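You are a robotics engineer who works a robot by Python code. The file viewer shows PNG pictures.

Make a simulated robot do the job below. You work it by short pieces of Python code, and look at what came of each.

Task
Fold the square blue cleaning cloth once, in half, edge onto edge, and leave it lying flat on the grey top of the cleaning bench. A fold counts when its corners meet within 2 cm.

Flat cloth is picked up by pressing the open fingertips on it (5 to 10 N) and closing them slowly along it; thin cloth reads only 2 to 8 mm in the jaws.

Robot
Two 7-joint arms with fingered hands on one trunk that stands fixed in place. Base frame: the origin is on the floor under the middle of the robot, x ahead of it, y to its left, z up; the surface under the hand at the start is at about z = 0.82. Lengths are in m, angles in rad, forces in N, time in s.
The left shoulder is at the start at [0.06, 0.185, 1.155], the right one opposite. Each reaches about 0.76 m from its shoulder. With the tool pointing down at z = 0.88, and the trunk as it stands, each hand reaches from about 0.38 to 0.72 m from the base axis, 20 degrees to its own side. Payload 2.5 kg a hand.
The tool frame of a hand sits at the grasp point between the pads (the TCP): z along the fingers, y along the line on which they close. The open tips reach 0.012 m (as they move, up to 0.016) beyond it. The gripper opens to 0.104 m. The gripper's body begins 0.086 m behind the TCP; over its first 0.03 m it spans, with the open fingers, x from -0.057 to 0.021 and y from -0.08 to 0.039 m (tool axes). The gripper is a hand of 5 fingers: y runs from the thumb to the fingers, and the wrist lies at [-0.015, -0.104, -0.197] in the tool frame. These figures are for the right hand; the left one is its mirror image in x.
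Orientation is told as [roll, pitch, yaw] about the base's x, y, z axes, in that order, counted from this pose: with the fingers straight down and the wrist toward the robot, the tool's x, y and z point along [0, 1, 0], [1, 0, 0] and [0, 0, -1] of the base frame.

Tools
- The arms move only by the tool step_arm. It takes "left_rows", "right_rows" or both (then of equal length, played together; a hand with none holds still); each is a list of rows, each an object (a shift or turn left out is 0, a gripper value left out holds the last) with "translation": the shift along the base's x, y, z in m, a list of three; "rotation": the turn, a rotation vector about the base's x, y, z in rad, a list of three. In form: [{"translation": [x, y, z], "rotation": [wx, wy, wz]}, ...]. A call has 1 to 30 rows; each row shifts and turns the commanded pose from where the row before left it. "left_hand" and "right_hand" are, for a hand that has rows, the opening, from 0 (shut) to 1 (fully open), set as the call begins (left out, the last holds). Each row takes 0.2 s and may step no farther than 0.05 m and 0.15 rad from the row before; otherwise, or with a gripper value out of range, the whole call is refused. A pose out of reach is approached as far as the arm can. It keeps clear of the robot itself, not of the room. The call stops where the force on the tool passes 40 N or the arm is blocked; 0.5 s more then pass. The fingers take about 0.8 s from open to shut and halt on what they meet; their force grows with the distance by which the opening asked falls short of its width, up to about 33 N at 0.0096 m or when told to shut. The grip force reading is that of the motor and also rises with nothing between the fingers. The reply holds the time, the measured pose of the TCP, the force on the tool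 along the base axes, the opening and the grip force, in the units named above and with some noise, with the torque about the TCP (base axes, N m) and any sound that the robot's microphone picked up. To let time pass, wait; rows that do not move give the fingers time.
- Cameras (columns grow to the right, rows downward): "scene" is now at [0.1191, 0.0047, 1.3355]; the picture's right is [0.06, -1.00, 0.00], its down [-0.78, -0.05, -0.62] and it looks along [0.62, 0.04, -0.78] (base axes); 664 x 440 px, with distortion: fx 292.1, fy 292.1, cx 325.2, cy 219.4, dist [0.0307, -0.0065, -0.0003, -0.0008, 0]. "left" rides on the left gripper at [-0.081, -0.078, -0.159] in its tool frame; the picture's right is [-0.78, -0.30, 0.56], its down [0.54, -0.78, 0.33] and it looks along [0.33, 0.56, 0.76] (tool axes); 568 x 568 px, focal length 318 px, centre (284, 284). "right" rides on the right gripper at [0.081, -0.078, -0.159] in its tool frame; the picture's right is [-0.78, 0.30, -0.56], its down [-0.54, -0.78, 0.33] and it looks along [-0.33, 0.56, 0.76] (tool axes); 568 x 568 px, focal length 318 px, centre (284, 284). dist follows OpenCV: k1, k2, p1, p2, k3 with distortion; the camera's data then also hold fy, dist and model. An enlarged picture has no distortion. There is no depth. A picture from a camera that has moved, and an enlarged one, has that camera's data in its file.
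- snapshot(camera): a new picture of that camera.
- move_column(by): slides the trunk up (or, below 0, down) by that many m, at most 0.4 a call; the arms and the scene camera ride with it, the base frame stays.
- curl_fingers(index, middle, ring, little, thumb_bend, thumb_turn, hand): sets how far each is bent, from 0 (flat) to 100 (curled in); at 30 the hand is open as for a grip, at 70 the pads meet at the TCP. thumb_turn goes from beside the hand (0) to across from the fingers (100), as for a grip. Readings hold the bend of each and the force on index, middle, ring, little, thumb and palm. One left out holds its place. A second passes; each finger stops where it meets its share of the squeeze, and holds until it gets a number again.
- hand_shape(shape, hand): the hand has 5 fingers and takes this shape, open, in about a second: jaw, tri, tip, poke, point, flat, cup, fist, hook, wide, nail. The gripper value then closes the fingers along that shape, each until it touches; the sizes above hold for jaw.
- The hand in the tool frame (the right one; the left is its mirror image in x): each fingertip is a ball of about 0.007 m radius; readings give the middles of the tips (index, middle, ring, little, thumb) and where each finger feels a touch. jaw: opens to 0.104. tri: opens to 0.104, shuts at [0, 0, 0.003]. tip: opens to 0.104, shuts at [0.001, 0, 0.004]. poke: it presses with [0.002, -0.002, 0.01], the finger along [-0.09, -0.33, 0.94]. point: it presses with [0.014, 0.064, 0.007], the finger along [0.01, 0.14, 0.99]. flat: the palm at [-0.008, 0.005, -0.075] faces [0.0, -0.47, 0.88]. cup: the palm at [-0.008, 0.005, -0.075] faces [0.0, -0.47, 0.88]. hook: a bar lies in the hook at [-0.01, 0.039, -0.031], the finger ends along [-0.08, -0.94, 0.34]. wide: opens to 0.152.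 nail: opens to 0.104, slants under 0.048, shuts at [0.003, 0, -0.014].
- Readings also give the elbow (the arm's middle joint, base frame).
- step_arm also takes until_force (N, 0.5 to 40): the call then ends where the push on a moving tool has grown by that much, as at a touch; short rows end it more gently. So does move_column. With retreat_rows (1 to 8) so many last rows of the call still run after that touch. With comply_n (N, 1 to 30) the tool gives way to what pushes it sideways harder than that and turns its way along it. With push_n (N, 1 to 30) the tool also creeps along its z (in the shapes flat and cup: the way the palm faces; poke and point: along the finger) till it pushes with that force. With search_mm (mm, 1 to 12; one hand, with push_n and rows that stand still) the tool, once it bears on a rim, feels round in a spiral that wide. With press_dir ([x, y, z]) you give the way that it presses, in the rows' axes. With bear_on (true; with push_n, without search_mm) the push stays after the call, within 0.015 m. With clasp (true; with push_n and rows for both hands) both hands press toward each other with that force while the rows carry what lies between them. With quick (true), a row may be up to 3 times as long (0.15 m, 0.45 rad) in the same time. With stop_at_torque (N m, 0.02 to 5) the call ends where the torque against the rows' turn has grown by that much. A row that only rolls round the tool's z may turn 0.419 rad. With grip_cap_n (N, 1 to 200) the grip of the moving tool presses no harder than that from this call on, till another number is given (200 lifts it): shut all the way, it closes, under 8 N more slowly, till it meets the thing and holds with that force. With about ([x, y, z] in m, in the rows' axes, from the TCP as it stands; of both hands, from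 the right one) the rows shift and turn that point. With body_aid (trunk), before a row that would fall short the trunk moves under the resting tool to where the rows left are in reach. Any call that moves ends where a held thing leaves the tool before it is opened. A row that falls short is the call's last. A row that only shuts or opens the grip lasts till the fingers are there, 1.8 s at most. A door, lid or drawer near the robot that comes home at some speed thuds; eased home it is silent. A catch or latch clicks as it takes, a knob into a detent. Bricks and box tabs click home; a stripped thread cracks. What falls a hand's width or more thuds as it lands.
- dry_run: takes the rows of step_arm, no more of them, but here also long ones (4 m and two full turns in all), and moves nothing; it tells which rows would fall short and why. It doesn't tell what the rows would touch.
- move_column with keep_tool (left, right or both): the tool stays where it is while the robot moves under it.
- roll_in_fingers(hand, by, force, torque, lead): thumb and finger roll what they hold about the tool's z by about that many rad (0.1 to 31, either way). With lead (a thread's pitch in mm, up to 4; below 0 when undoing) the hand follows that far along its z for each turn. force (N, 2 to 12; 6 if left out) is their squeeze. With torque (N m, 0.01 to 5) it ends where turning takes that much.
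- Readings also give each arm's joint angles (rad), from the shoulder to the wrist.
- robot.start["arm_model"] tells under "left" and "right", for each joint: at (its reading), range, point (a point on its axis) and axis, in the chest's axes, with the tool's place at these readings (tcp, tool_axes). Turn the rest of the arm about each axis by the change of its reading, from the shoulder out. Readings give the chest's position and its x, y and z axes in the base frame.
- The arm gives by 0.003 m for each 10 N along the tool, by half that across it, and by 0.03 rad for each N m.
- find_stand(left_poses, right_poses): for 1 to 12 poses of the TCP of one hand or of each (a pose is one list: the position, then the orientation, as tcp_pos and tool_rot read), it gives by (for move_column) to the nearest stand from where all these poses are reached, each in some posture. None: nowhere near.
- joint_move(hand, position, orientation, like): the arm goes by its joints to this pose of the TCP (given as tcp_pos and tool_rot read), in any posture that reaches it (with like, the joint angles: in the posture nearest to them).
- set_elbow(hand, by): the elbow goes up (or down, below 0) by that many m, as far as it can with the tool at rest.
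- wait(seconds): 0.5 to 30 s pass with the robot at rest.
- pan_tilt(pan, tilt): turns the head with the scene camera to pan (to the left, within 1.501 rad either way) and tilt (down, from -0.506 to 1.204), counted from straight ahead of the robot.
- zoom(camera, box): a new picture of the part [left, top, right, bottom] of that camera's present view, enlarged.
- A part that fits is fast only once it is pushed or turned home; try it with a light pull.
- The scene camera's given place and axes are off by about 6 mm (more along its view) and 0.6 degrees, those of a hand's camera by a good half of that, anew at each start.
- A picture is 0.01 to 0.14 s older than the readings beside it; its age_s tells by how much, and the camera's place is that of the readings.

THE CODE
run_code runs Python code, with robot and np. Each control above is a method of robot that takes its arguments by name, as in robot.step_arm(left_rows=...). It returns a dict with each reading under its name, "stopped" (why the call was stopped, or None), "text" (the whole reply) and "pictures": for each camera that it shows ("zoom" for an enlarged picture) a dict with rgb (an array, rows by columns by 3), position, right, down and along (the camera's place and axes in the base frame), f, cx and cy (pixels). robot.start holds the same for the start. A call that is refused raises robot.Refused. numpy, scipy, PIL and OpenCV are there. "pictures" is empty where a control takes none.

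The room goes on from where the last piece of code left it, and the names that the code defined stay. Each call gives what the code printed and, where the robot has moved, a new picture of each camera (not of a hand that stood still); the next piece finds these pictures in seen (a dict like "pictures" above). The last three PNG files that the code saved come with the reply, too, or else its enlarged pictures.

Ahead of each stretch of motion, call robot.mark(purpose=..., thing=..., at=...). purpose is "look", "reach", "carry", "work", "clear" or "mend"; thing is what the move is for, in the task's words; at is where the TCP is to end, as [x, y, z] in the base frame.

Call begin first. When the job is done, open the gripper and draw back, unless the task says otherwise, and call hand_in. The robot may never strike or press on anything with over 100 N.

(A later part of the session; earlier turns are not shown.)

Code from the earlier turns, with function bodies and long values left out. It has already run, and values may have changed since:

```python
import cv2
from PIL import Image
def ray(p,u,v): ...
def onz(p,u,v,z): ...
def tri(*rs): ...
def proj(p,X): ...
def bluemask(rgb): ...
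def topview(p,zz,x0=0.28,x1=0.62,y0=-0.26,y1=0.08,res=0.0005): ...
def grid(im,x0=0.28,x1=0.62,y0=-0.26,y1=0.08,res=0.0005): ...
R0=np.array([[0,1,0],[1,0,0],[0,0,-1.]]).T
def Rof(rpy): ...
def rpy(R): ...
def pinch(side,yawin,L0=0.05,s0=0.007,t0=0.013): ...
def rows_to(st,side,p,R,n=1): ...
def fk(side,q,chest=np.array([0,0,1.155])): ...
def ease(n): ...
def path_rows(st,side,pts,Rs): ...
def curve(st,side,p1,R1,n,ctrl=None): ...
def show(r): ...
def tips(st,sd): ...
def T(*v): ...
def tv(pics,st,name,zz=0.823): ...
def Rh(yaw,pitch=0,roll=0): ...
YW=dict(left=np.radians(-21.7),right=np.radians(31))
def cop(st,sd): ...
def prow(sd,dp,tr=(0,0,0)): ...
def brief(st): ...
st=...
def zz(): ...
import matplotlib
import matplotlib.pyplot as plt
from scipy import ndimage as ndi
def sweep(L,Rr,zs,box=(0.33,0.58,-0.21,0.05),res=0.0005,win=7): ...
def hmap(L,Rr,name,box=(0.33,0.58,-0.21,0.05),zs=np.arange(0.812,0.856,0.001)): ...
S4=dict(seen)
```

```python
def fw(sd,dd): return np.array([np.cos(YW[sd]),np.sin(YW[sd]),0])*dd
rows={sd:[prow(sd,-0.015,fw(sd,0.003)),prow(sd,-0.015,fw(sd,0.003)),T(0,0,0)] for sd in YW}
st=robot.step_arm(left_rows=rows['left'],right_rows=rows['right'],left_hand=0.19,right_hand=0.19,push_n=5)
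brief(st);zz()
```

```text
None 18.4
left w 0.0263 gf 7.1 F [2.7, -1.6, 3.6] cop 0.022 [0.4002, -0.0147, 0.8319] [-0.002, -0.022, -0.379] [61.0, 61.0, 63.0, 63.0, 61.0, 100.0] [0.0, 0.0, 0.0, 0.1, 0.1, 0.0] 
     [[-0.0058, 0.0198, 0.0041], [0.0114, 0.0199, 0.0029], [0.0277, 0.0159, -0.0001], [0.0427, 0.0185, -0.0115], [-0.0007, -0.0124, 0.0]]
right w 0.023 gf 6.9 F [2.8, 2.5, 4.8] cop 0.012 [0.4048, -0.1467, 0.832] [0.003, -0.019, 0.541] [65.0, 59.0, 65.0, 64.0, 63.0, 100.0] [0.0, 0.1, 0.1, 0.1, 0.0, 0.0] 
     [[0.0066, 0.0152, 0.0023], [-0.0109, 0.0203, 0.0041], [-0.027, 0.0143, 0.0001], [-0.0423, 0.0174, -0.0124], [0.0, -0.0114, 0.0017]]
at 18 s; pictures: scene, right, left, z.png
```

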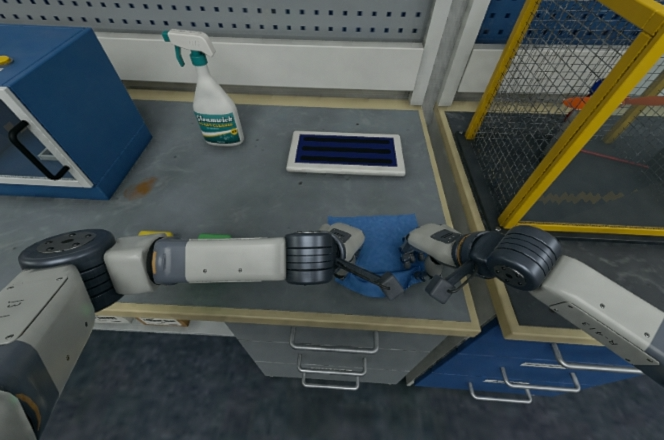

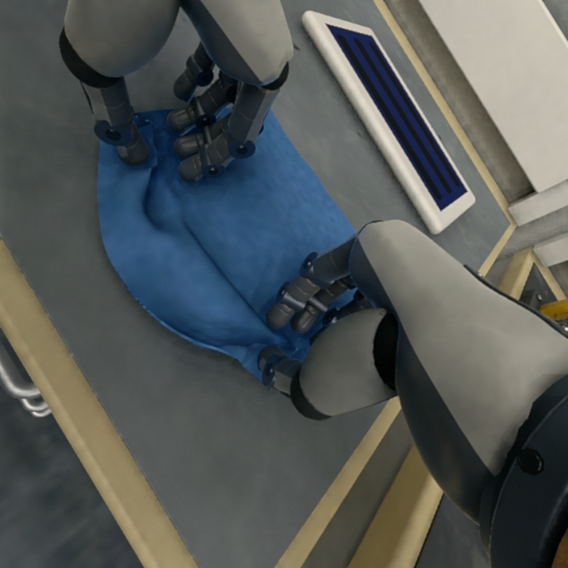

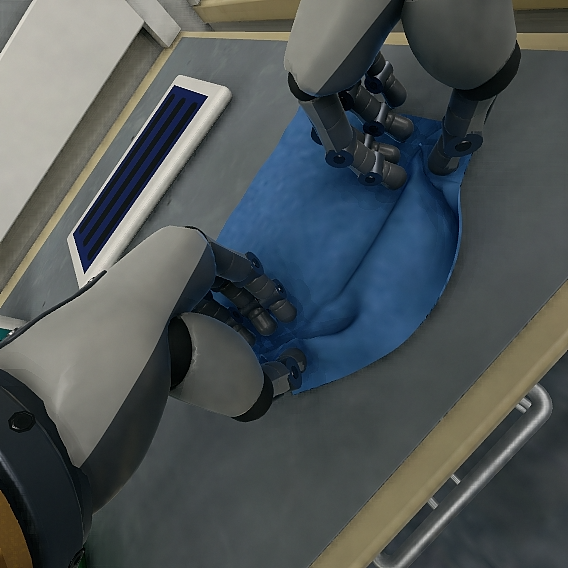

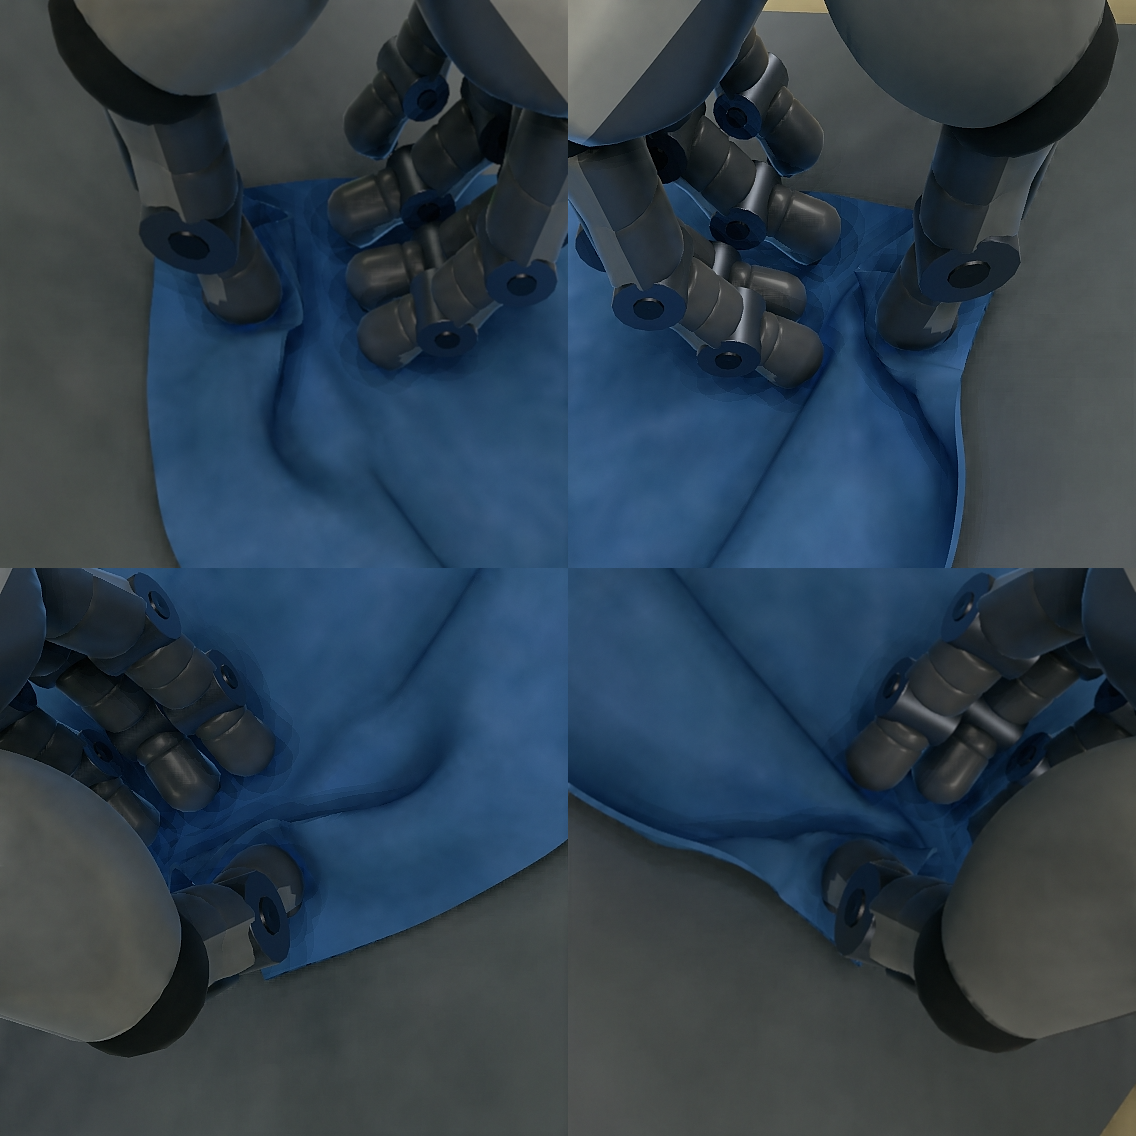

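```python
rows={sd:[prow(sd,-0.005,fw(sd,0.002)),prow(sd,0,fw(sd,0.002)),T(0,0,0)] for sd in YW}
st=robot.step_arm(left_rows=rows['left'],right_rows=rows['right'],left_hand=0.07,right_hand=0.07,push_n=5,grip_cap_n=9)
brief(st);zz()
```

```text
None 19.5
left w 0.0169 gf 9.1 F [3.3, -1.0, 5.0] cop 0.014 [0.4038, -0.0157, 0.8312] [-0.001, -0.022, -0.379] [65.0, 65.0, 67.0, 67.0, 65.0, 100.0] [0.1, 0.0, 0.0, 0.0, 0.1, 0.1] 
     [[-0.0057, 0.0141, 0.0034], [0.0112, 0.0136, 0.0027], [0.0277, 0.0119, 0.0003], [0.0417, 0.0145, -0.0121], [-0.0013, -0.0052, 0.0002]]
right w 0.0144 gf 9.6 F [1.4, 2.9, 4.2] cop 0.008 [0.4091, -0.1445, 0.8324] [0.003, -0.019, 0.541] [70.0, 64.0, 68.0, 68.0, 65.0, 100.0] [0.1, 0.0, 0.0, 0.0, 0.0, 0.0] 
     [[0.0058, 0.0107, 0.0018], [-0.011, 0.0148, 0.003], [-0.027, 0.0095, -0.0003], [-0.043, 0.013, -0.0126], [0.0011, -0.0063, 0.0001]]
at 20 s; pictures: scene, right, left, z.png
```

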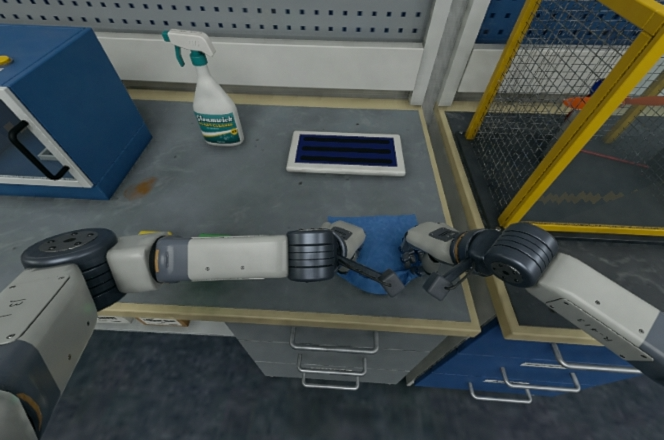

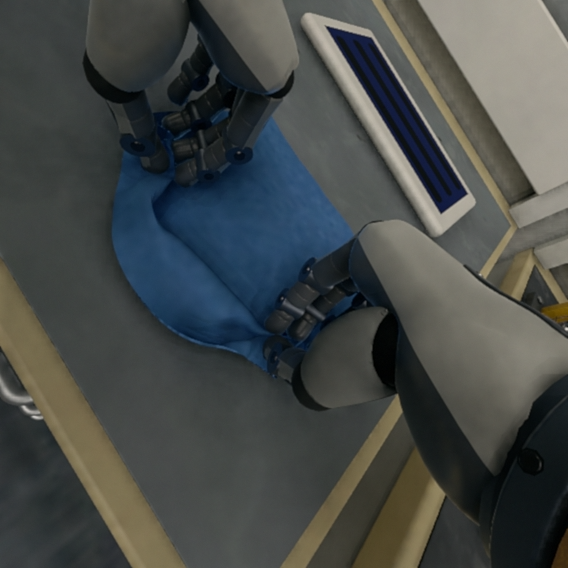

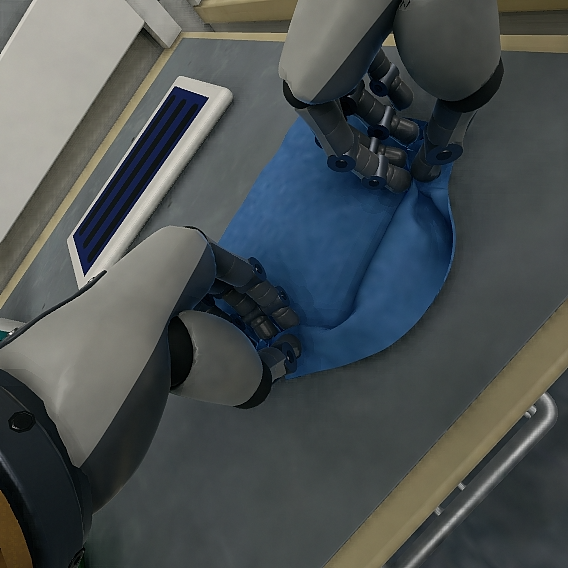

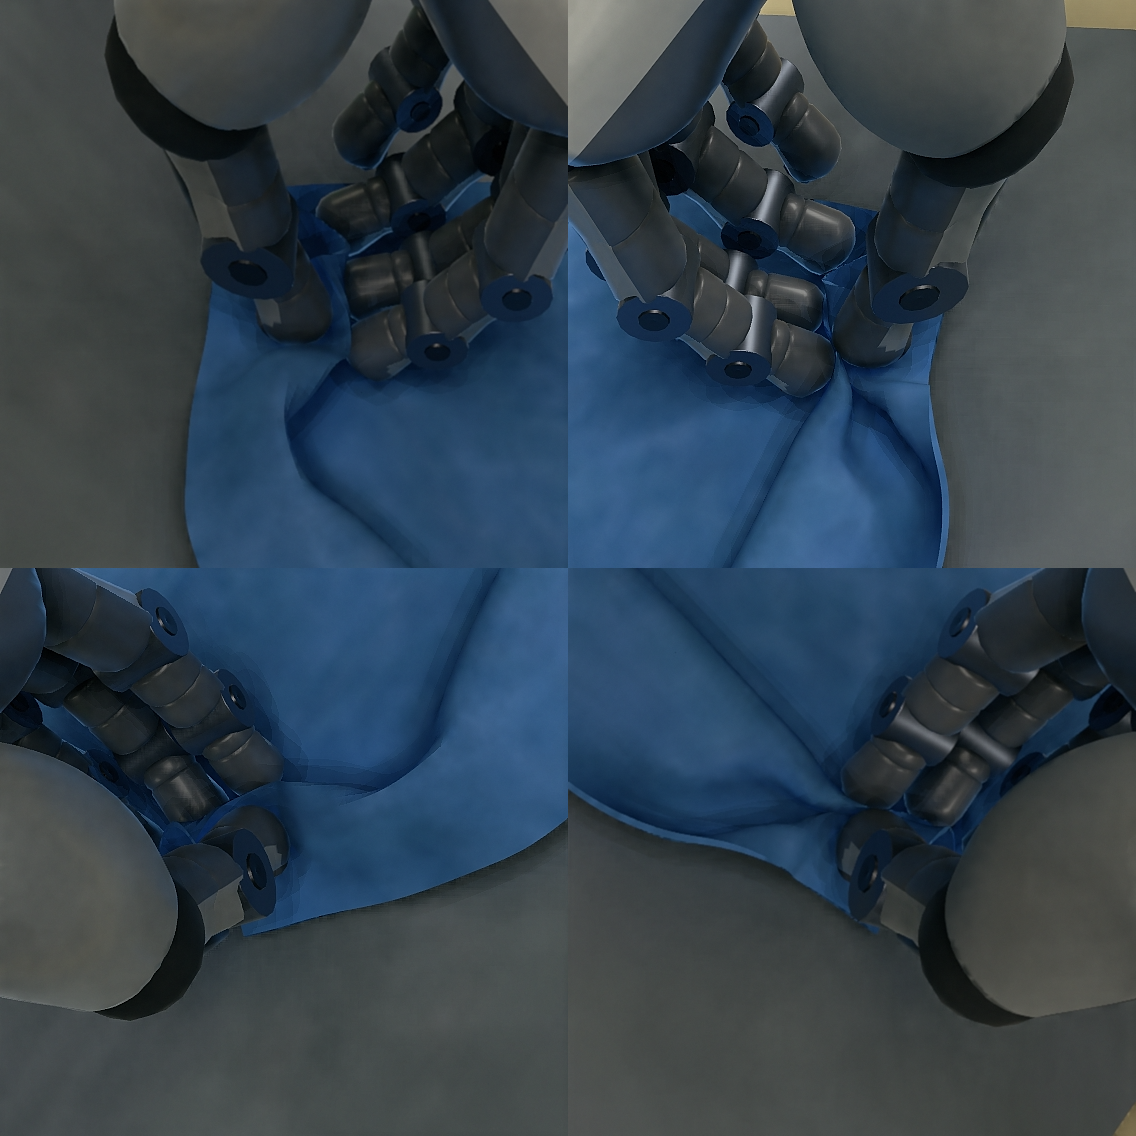

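```python
rows={sd:[prow(sd,0,fw(sd,0.001)),T(0,0,0),T(0,0,0)] for sd in YW}
st=robot.step_arm(left_rows=rows['left'],right_rows=rows['right'],left_hand=0.0,right_hand=0.0,push_n=4,grip_cap_n=10)
brief(st);zz()
```

```text
None 21.0
left w 0.0071 gf 10.2 F [3.0, 0.0, 4.8] cop 0.018 [0.405, -0.0163, 0.8331] [-0.001, -0.022, -0.379] [67.0, 69.0, 70.0, 70.0, 74.0, 100.0] [0.0, 0.1, 0.0, 0.0, 0.1, 0.1] 
     [[-0.0058, 0.0115, 0.0047], [0.0119, 0.0092, 0.0026], [0.0273, 0.0064, -0.0005], [0.0431, 0.0082, -0.0128], [-0.0012, -0.0028, -0.0001]]
right w 0.0094 gf 10.1 F [2.0, 1.4, 4.2] cop 0.011 [0.408, -0.1454, 0.8317] [0.004, -0.017, 0.539] [70.0, 67.0, 70.0, 70.0, 67.0, 100.0] [0.1, 0.0, 0.0, 0.1, 0.0, 0.1] 
     [[0.0062, 0.0093, 0.003], [-0.0112, 0.0118, 0.0031], [-0.0263, 0.0069, -0.0003], [-0.0421, 0.0091, -0.0121], [0.0011, -0.0063, 0.0001]]
at 21 s; pictures: scene, right, left, z.png
```

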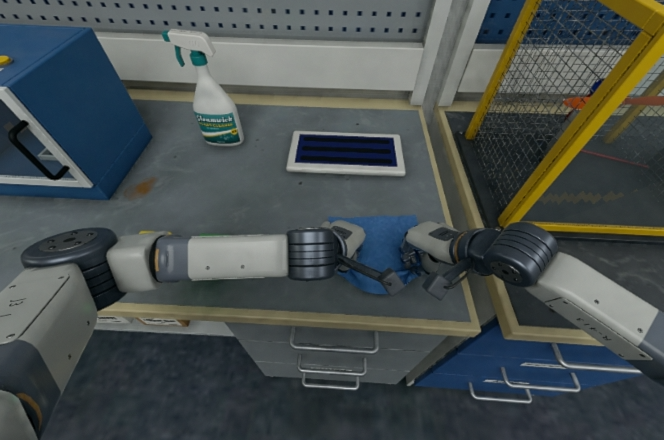

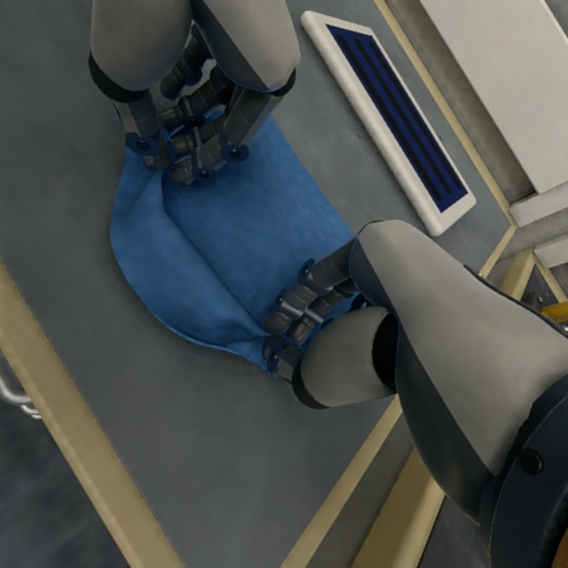

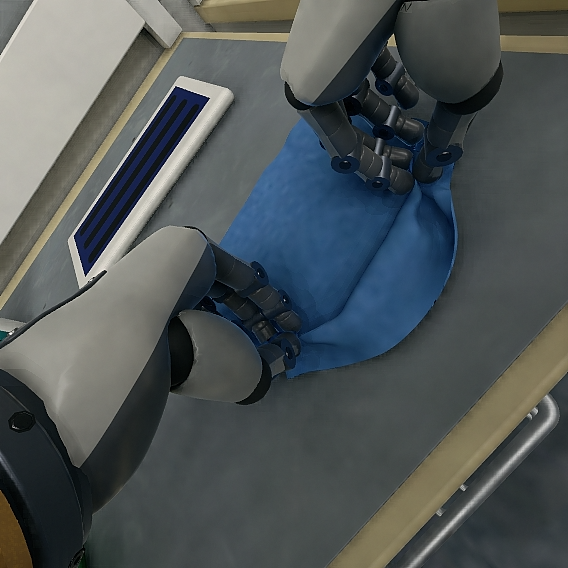

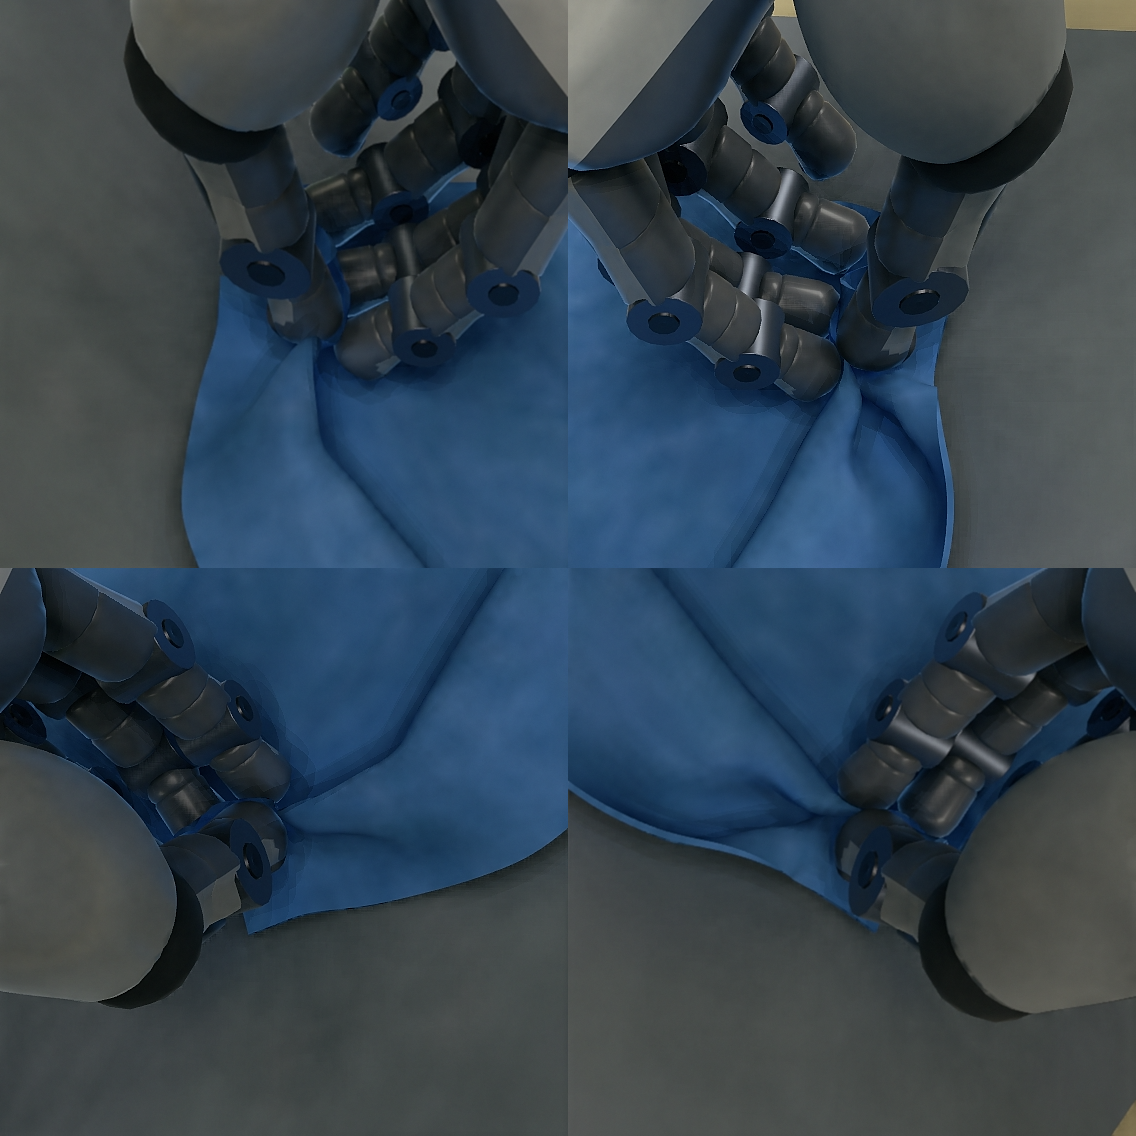

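```python
robot.mark(purpose='work',thing='fold the blue cleaning cloth: lift the near edge',at=[0.412,-0.146,0.856])
rr=[T(0,0,0.002),T(0,0,0.003),T(0.001,0,0.005),T(0.001,0,0.007),T(0.002,0,0.007)]
st=robot.step_arm(left_rows=rr,right_rows=rr)
brief(st);zz()
```

```text
None 22.8
left w 0.0066 gf 9.6 F [1.4, -0.2, 0.1] cop -0.207 [0.4071, -0.0152, 0.852] [0.002, -0.01, -0.378] [68.0, 69.0, 70.0, 70.0, 74.0, 100.0] [0.0, 0.1, 0.1, 0.0, 0.0, 0.0] 
     [[-0.0071, 0.0097, 0.0039], [0.0119, 0.0092, 0.0026], [0.0273, 0.0064, -0.0005], [0.0431, 0.0082, -0.0128], [-0.0012, -0.0028, -0.0001]]
right w 0.0095 gf 10.0 F [-0.5, -0.3, -0.6] cop 0.012 [0.4103, -0.1439, 0.853] [0.003, -0.014, 0.54] [70.0, 68.0, 70.0, 70.0, 67.0, 100.0] [0.1, 0.1, 0.1, 0.0, 0.0, 0.1] 
     [[0.0062, 0.0093, 0.003], [-0.0104, 0.0103, 0.0027], [-0.0277, 0.0061, -0.0005], [-0.0421, 0.0091, -0.0121], [0.0007, -0.0032, -0.0003]]
at 23 s; pictures: scene, right, left, z.png
```

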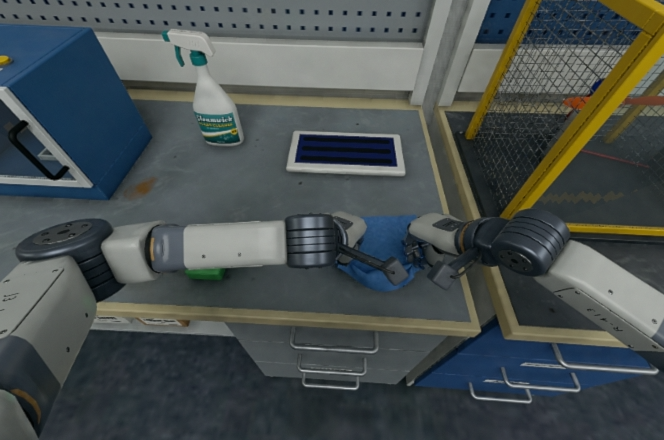

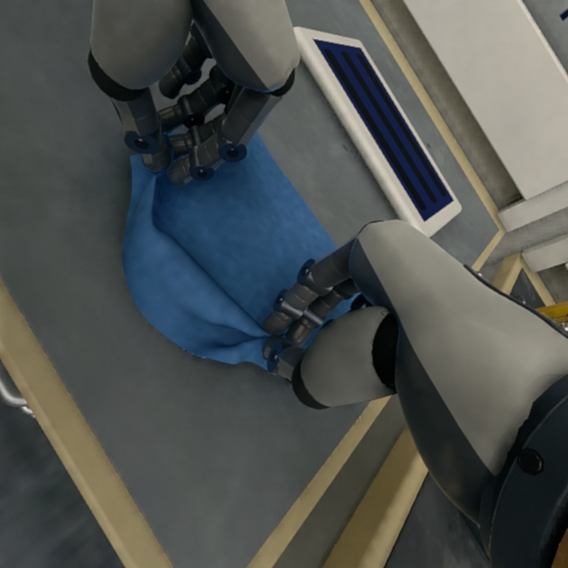

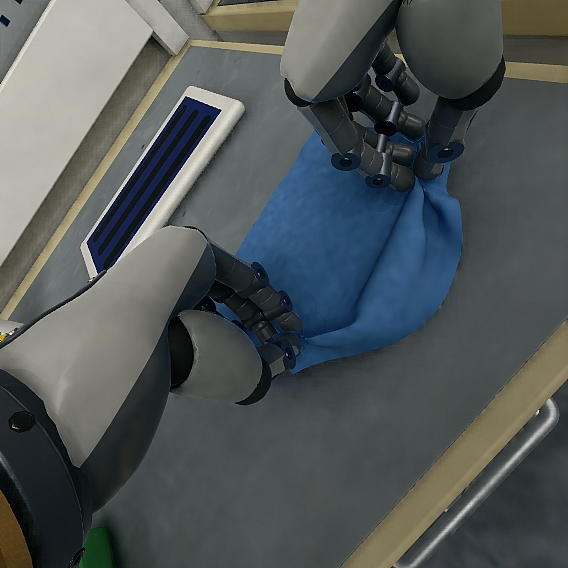

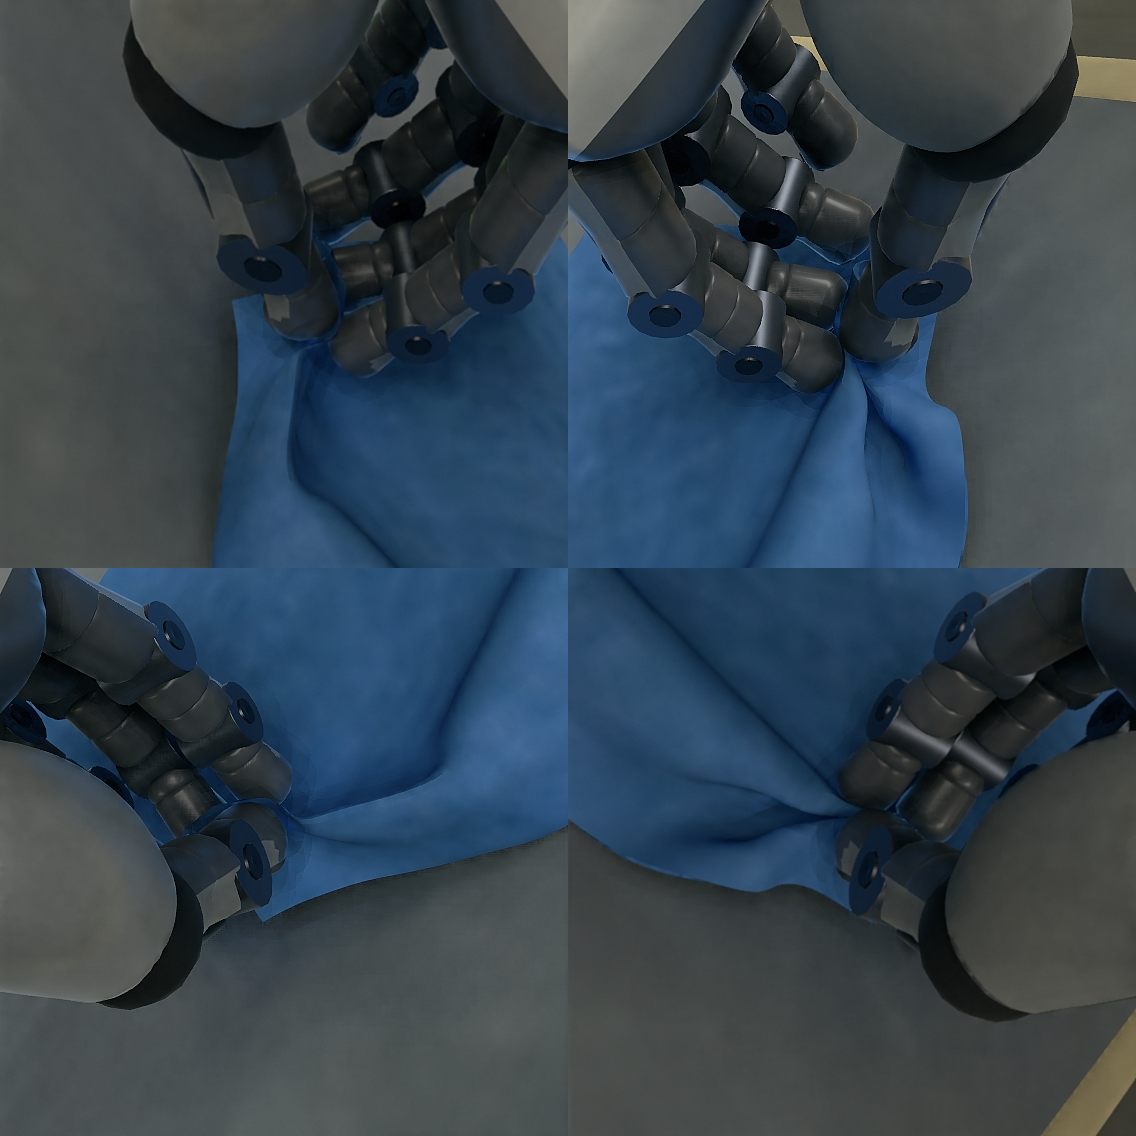

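```python
TG=dict(left=(np.array([0.432,-0.005,0.893]),Rh(np.radians(5-17),0.0,np.radians(-5))),right=(np.array([0.443,-0.148,0.893]),Rh(np.radians(5+17),0.0,np.radians(5))))
def cam(sd,p,R): return p+R.as_matrix()@R0@np.array([0.081 if sd=='right' else -0.081,-0.078,-0.159])
print([cam(sd,*TG[sd]) for sd in TG],[cam(sd,np.array(st[sd+'_tcp_pos']),Rof(st[sd+'_tool_rot'])) for sd in TG])
rows={sd:curve(st,sd,*TG[sd],7,ctrl=[st[sd+'_tcp_pos'][0]+0.004,TG[sd][0][1],0.882]) for sd in TG}
robot.mark(purpose='work',thing='fold the blue cleaning cloth',at=[float(v) for v in TG['right'][0]])
st=robot.step_arm(left_rows=rows['left'],right_rows=rows['right'])
brief(st);zz()
```

```text
[array([ 0.3418, -0.0542,  1.0585]), array([ 0.3456, -0.1153,  1.0585])] [array([ 0.3031, -0.0614,  1.01  ]), array([ 0.3001, -0.1161,  1.0111])]
None 25.0
left w 0.0066 gf 9.9 F [0.0, -0.5, 0.7] cop -0.013 [0.4334, -0.0049, 0.8951] [-0.087, -0.002, -0.206] [68.0, 69.0, 70.0, 70.0, 74.0, 100.0] [0.0, 0.1, 0.1, 0.1, 0.0, 0.0] 
     [[-0.0071, 0.0097, 0.0039], [0.0119, 0.0092, 0.0026], [0.0273, 0.0064, -0.0005], [0.0431, 0.0082, -0.0128], [-0.0012, -0.0028, -0.0001]]
right w 0.0095 gf 10.6 F [0.3, 0.2, -0.1] cop 0.317 [0.4433, -0.1495, 0.8927] [0.085, -0.003, 0.384] [70.0, 68.0, 70.0, 70.0, 67.0, 100.0] [0.0, 0.0, 0.0, 0.0, 0.0, 0.1] 
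     [[0.0062, 0.0093, 0.003], [-0.0104, 0.0103, 0.0027], [-0.0277, 0.0061, -0.0005], [-0.0421, 0.0091, -0.0121], [0.0007, -0.0032, -0.0003]]
at 25 s; pictures: scene, right, left, z.png
```

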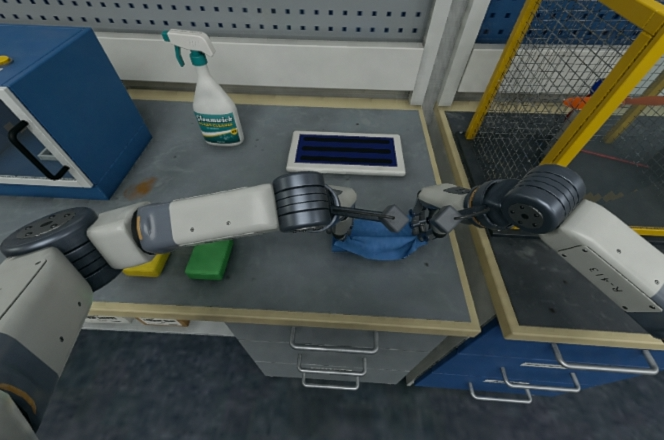

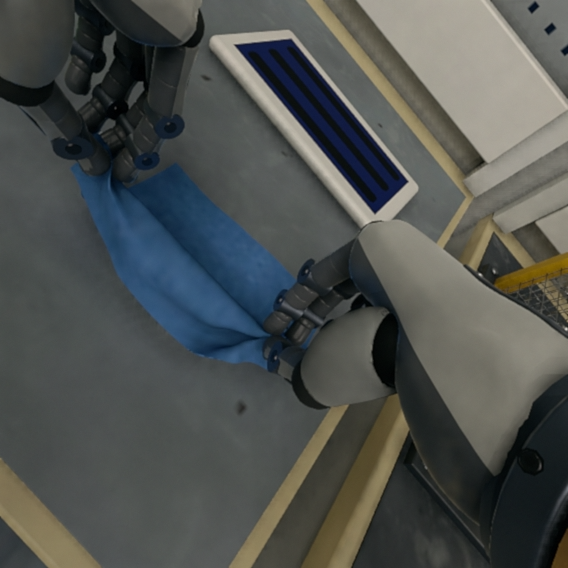

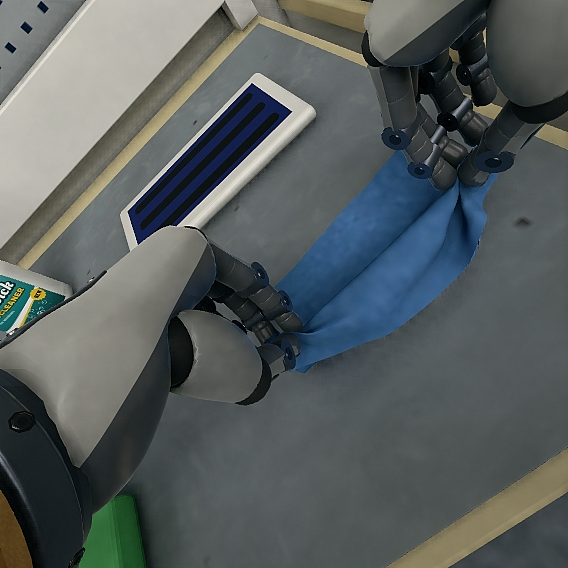

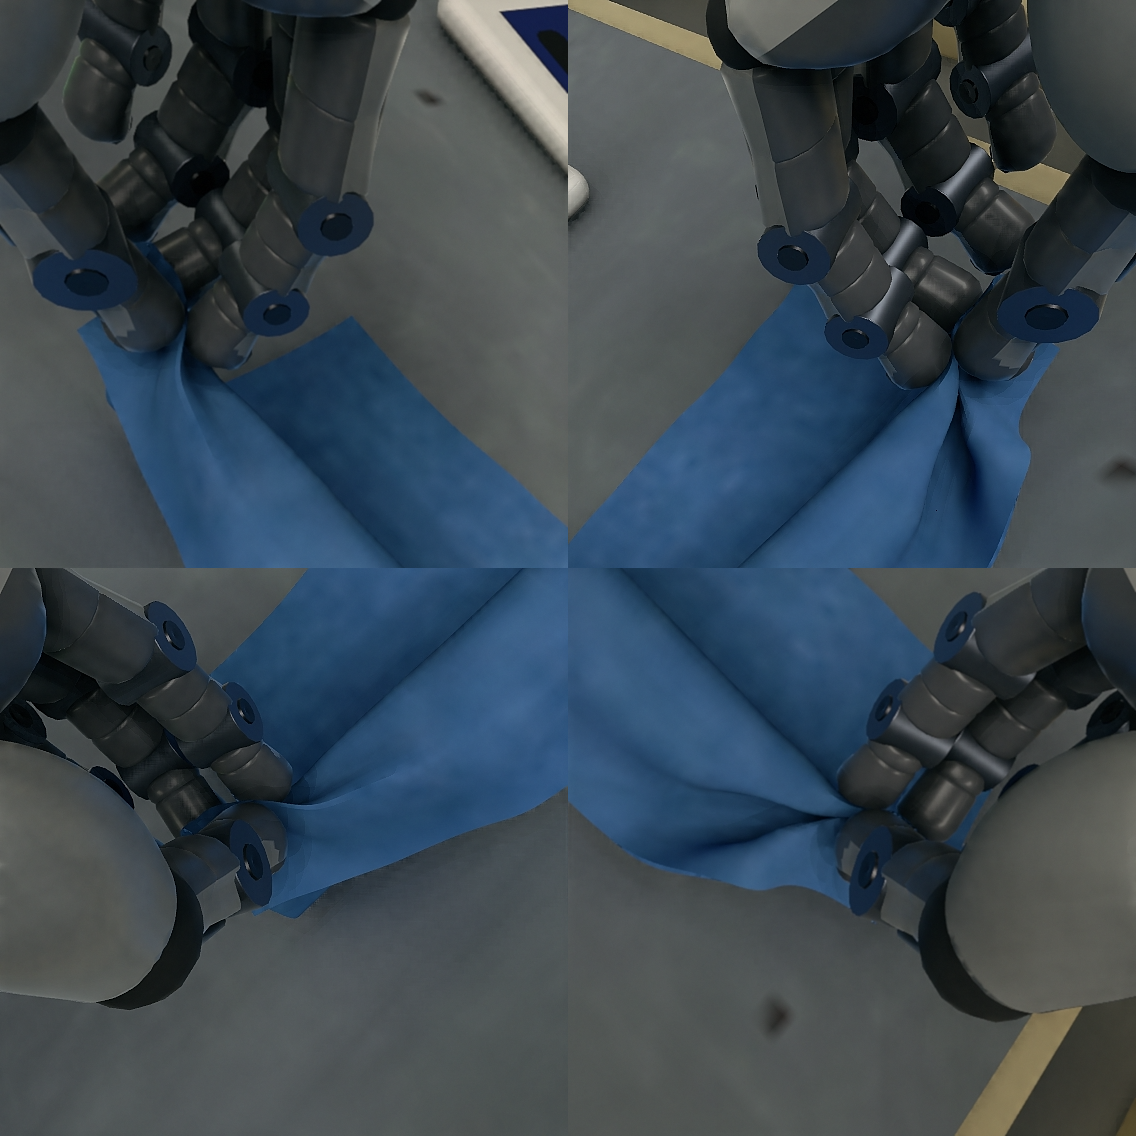

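```python
S5=dict(seen);L,Rr=S5['left'],S5['right']
ZL=robot.zoom(camera='left',box=[250,130,520,400])['pictures']['zoom']
ZR=robot.zoom(camera='right',box=[50,130,320,400])['pictures']['zoom']
ZS=robot.zoom(camera='scene',box=[315,185,450,275])['pictures']['zoom']
print('FL',onz(Rr,177,163,0.823),'FR',onz(L,397,149,0.823))
```

```text
FL [0.5264 0.0224 0.823 ] FR [ 0.5534 -0.1709  0.823 ]
at 25 s; pictures: 084_zoom.png, 085_zoom.png, 086_zoom.png
```

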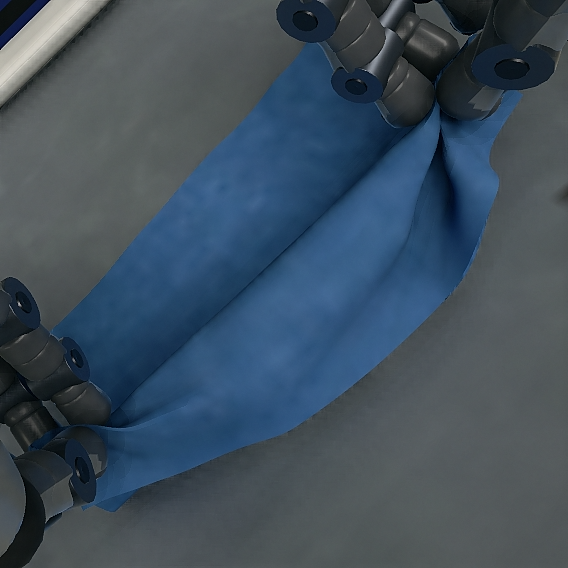

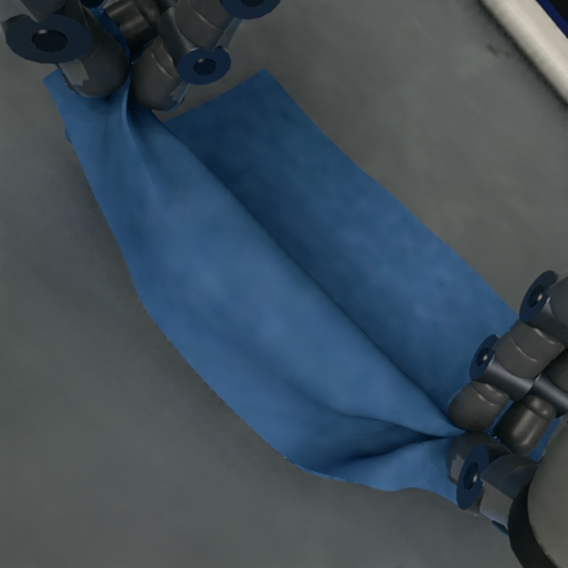

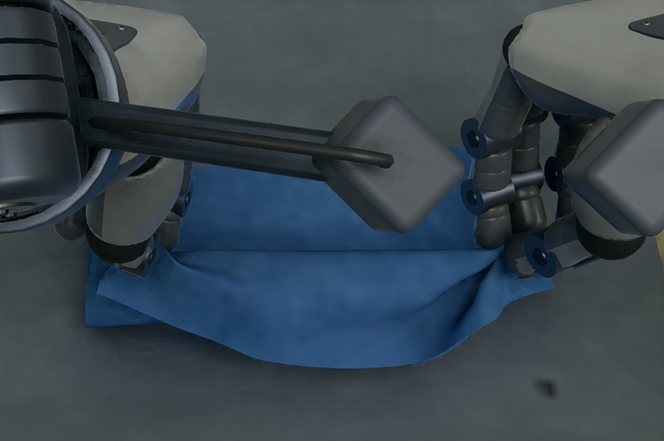

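```python
print('kink1',tri(ray(ZL,283,434),ray(ZR,143,305)),tri(ray(ZL,283,434),ray(ZR,143,305),ray(ZS,262,360)))
print('kink2',tri(ray(ZL,462,282),ray(ZR,295,464)),tri(ray(ZL,462,282),ray(ZR,295,464),ray(ZS,425,363)))
print('cornerL',tri(ray(ZL,82,507),ray(ZR,44,80)),tri(ray(ZL,82,507),ray(ZR,44,80),ray(ZS,97,293)))
print('cornerR',tri(ray(ZL,521,92),ray(ZS,554,290)))
print('fold left',tri(ray(ZL,115,511),ray(ZR,68,140)),tri(ray(ZL,115,511),ray(ZS,85,326)),onz(ZS,85,326,0.83))
print('FL',onz(ZR,266,69,0.823),'far edge',[onz(ZR,*u,0.823) for u in [(370,180),(515,312)]],[onz(ZL,*u,0.823) for u in [(55,330),(180,187),(305,45)]])
print(tips(st,'left'),tips(st,'right'))
```

```text
kink1 (array([ 0.4106, -0.0508,  0.8566]), [0.001082229590302879, 0.0010822295903026946]) (array([ 0.4065, -0.054 ,  0.8648]), [0.0039103119351366, 0.000555732918780827, 0.0044529663157312485])
kink2 (array([ 0.4096, -0.1148,  0.8667]), [0.0007694052595452422, 0.0007694052595454561]) (array([ 0.4104, -0.117 ,  0.8611]), [0.002010703614535634, 0.0021867141383912756, 0.0035419524403666877])
cornerL (array([0.4214, 0.0066, 0.8836]), [0.0008921589540760886, 0.0008921589540760279]) (array([0.4209, 0.0067, 0.8822]), [0.001955003216718143, 0.00044146623126483053, 0.0021867934673621267])
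cornerR (array([ 0.4535, -0.1789,  0.848 ]), [6.337452121561961e-05, 6.337452121575382e-05])
fold left (array([0.4296, 0.0097, 0.8472]), [0.0006300718316959936, 0.0006300718316959477]) (array([0.432 , 0.0111, 0.8395]), [0.0015953192514789932, 0.0015953192514790262]) [0.4364 0.0104 0.83  ]
FL [0.526  0.0227 0.823 ] far edge [array([ 0.5298, -0.0419,  0.823 ]), array([ 0.5441, -0.1282,  0.823 ])] [array([ 0.5254, -0.0025,  0.823 ]), array([ 0.5395, -0.0866,  0.823 ]), array([ 0.5529, -0.1682,  0.823 ])]
[[ 0.4414 -0.0141  0.8919]
 [ 0.4448  0.0046  0.8915]
 [ 0.4452  0.0205  0.8932]
 [ 0.4504  0.0365  0.9041]
 [ 0.4304 -0.0055  0.8953]] [[ 0.4495 -0.14    0.8903]
 [ 0.4567 -0.155   0.8892]
 [ 0.4593 -0.1728  0.8909]
 [ 0.4678 -0.1859  0.9012]
 [ 0.4401 -0.1501  0.893 ]]
at 25 s; pictures: none, as the robot has not moved
```

```python
TG=dict(left=(np.array([0.482,-0.007,0.843]),Rh(np.radians(7-18),-0.06,np.radians(-4))),right=(np.array([0.502,-0.1515,0.843]),Rh(np.radians(7+17),-0.06,np.radians(4))))
print([cam(sd,*TG[sd]) for sd in TG])
rows={sd:curve(st,sd,*TG[sd],9,ctrl=[TG[sd][0][0]-0.002,TG[sd][0][1],0.890]) for sd in TG}
dr=robot.dry_run(left_rows=rows['left'],right_rows=rows['right']);print(dr['text'])
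if 'every row is in reach' in dr['text']:
    robot.mark(purpose='work',thing='fold the blue cleaning cloth',at=[float(v) for v in TG['right'][0]])
    st=robot.step_arm(left_rows=rows['left'],right_rows=rows['right'])
    brief(st)
    ZL=robot.zoom(camera='left',box=[250,130,520,400])['pictures']['zoom']
    ZR=robot.zoom(camera='right',box=[50,130,320,400])['pictures']['zoom']
    ZS=robot.zoom(camera='scene',box=[315,185,450,275])['pictures']['zoom']
```

```text
[array([ 0.3826, -0.0587,  1.0023]), array([ 0.3935, -0.1235,  1.0023])]
every row is in reach
left fingertips at the last pose, as now bent (base frame): [[0.489, -0.017, 0.839], [0.492, 0.001, 0.839], [0.492, 0.018, 0.84], [0.496, 0.034, 0.851], [0.479, -0.008, 0.842]]
right fingertips at the last pose, as now bent (base frame): [[0.509, -0.142, 0.841], [0.517, -0.157, 0.839], [0.52, -0.173, 0.841], [0.529, -0.188, 0.852], [0.499, -0.152, 0.842]]
None 27.4
left w 0.0066 gf 10.0 F [0.6, 0.5, -0.3] cop -0.034 [0.4808, -0.0064, 0.8405] [-0.068, -0.06, -0.194] [68.0, 69.0, 70.0, 70.0, 74.0, 100.0] [0.0, 0.1, 0.1, 0.0, 0.0, 0.1] 
     [[-0.0071, 0.0097, 0.0039], [0.0119, 0.0092, 0.0026], [0.0273, 0.0064, -0.0005], [0.0431, 0.0082, -0.0128], [-0.0012, -0.0028, -0.0001]]
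right w 0.0095 gf 9.7 F [-0.4, 0.2, -0.7] cop -0.029 [0.5028, -0.1505, 0.8422] [0.069, -0.06, 0.424] [70.0, 68.0, 70.0, 70.0, 67.0, 100.0] [0.0, 0.0, 0.0, 0.0, 0.1, 0.0] 
     [[0.0062, 0.0093, 0.003], [-0.0104, 0.0103, 0.0027], [-0.0277, 0.0061, -0.0005], [-0.0421, 0.0091, -0.0121], [0.0007, -0.0032, -0.0003]]
at 27 s; pictures: scene, right, left, 089_zoom.png, 090_zoom.png, 091_zoom.png
```

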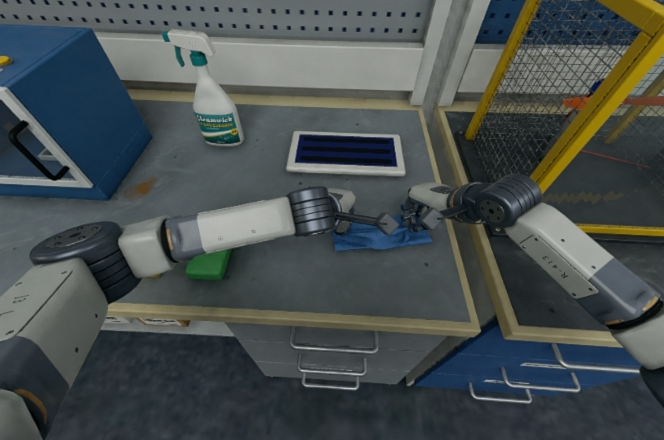

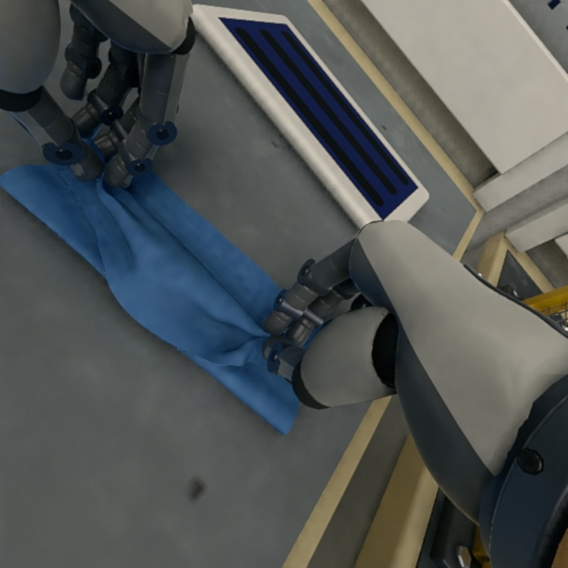

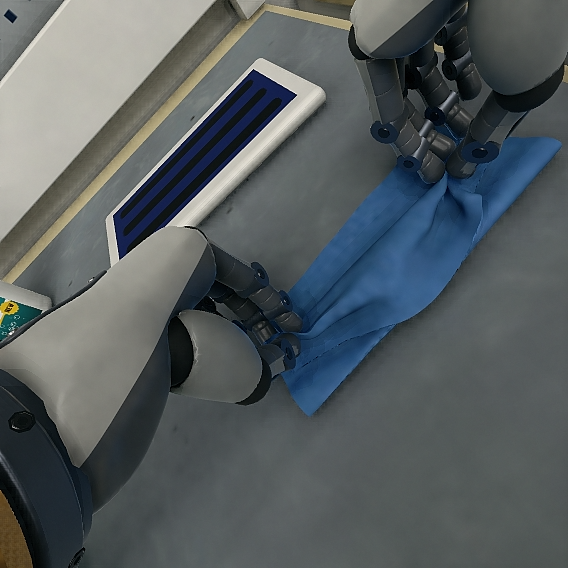

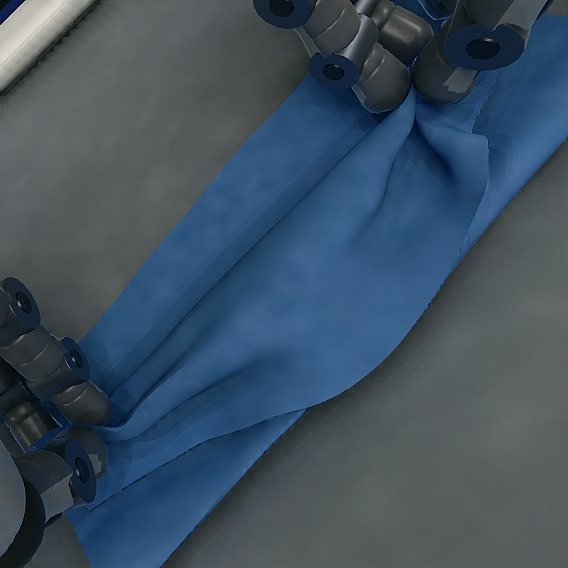

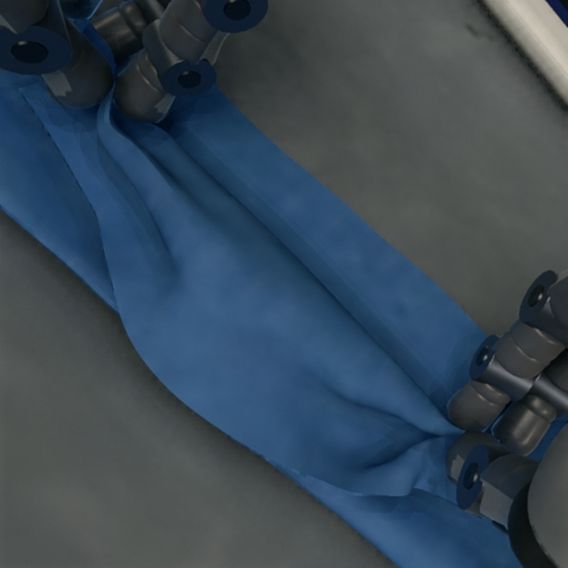

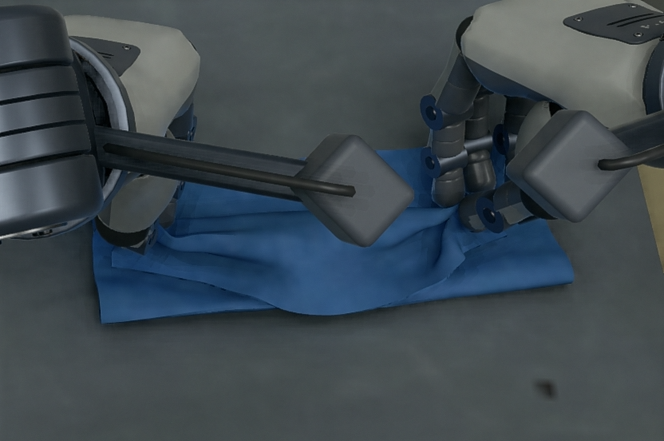

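```python
S6=dict(seen);L,Rr=S6['left'],S6['right']
print('fold L',tri(ray(L,310,416),ray(ZS,102,324)),onz(L,310,416,0.826),onz(Rr,0,182,0.826))
print('fold R',tri(ray(L,562,143),ray(Rr,286,435)),onz(Rr,286,435,0.826),onz(ZS,573,281,0.826))
print('cornerL',tri(ray(ZL,88,512),ray(ZR,22,90)),tri(ray(ZL,88,512),ray(ZS,113,265)))
print('far edge',[onz(ZR,*u,0.823) for u in [(218,90),(350,205),(480,330)]],[onz(ZL,*u,0.823) for u in [(80,342),(200,195),(308,78)]])
print('ridge',tri(ray(ZL,250,255),ray(ZR,300,260)))
print('flap mid',tri(ray(ZL,370,375),ray(ZR,190,405)),onz(ZS,320,315,0.84))
tv([L,Rr,ZS],st,'top.png',0.83)
```

```text
fold L (array([0.4402, 0.0044, 0.8297]), [0.0018858248154906489, 0.0018858248154907404]) [0.4432 0.0071 0.826 ] [0.4405 0.0077 0.826 ]
fold R (array([ 0.475 , -0.1926,  0.8262]), [0.0018095027447716785, 0.0018095027447716308]) [ 0.4732 -0.1928  0.826 ] [ 0.4743 -0.1964  0.826 ]
cornerL (array([0.4681, 0.0031, 0.8293]), [0.0011630382646856405, 0.001163038264685604]) (array([0.4645, 0.0003, 0.8368]), [0.0009774554597491276, 0.0009774554597492776])
far edge [array([ 0.5208, -0.0091,  0.823 ]), array([ 0.533 , -0.0629,  0.823 ]), array([ 0.5426, -0.1233,  0.823 ])] [array([ 0.5247, -0.0207,  0.823 ]), array([ 0.5394, -0.0845,  0.823 ]), array([ 0.5472, -0.1372,  0.823 ])]
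ridge (array([ 0.4884, -0.0785,  0.8483]), [0.0002917675482992618, 0.0002917675482992494])
flap mid (array([ 0.4628, -0.0851,  0.7928]), [0.001765494201236036, 0.001765494201235984]) [ 0.4415 -0.0851  0.84  ]
at 27 s; pictures: none, as the robot has not moved
```

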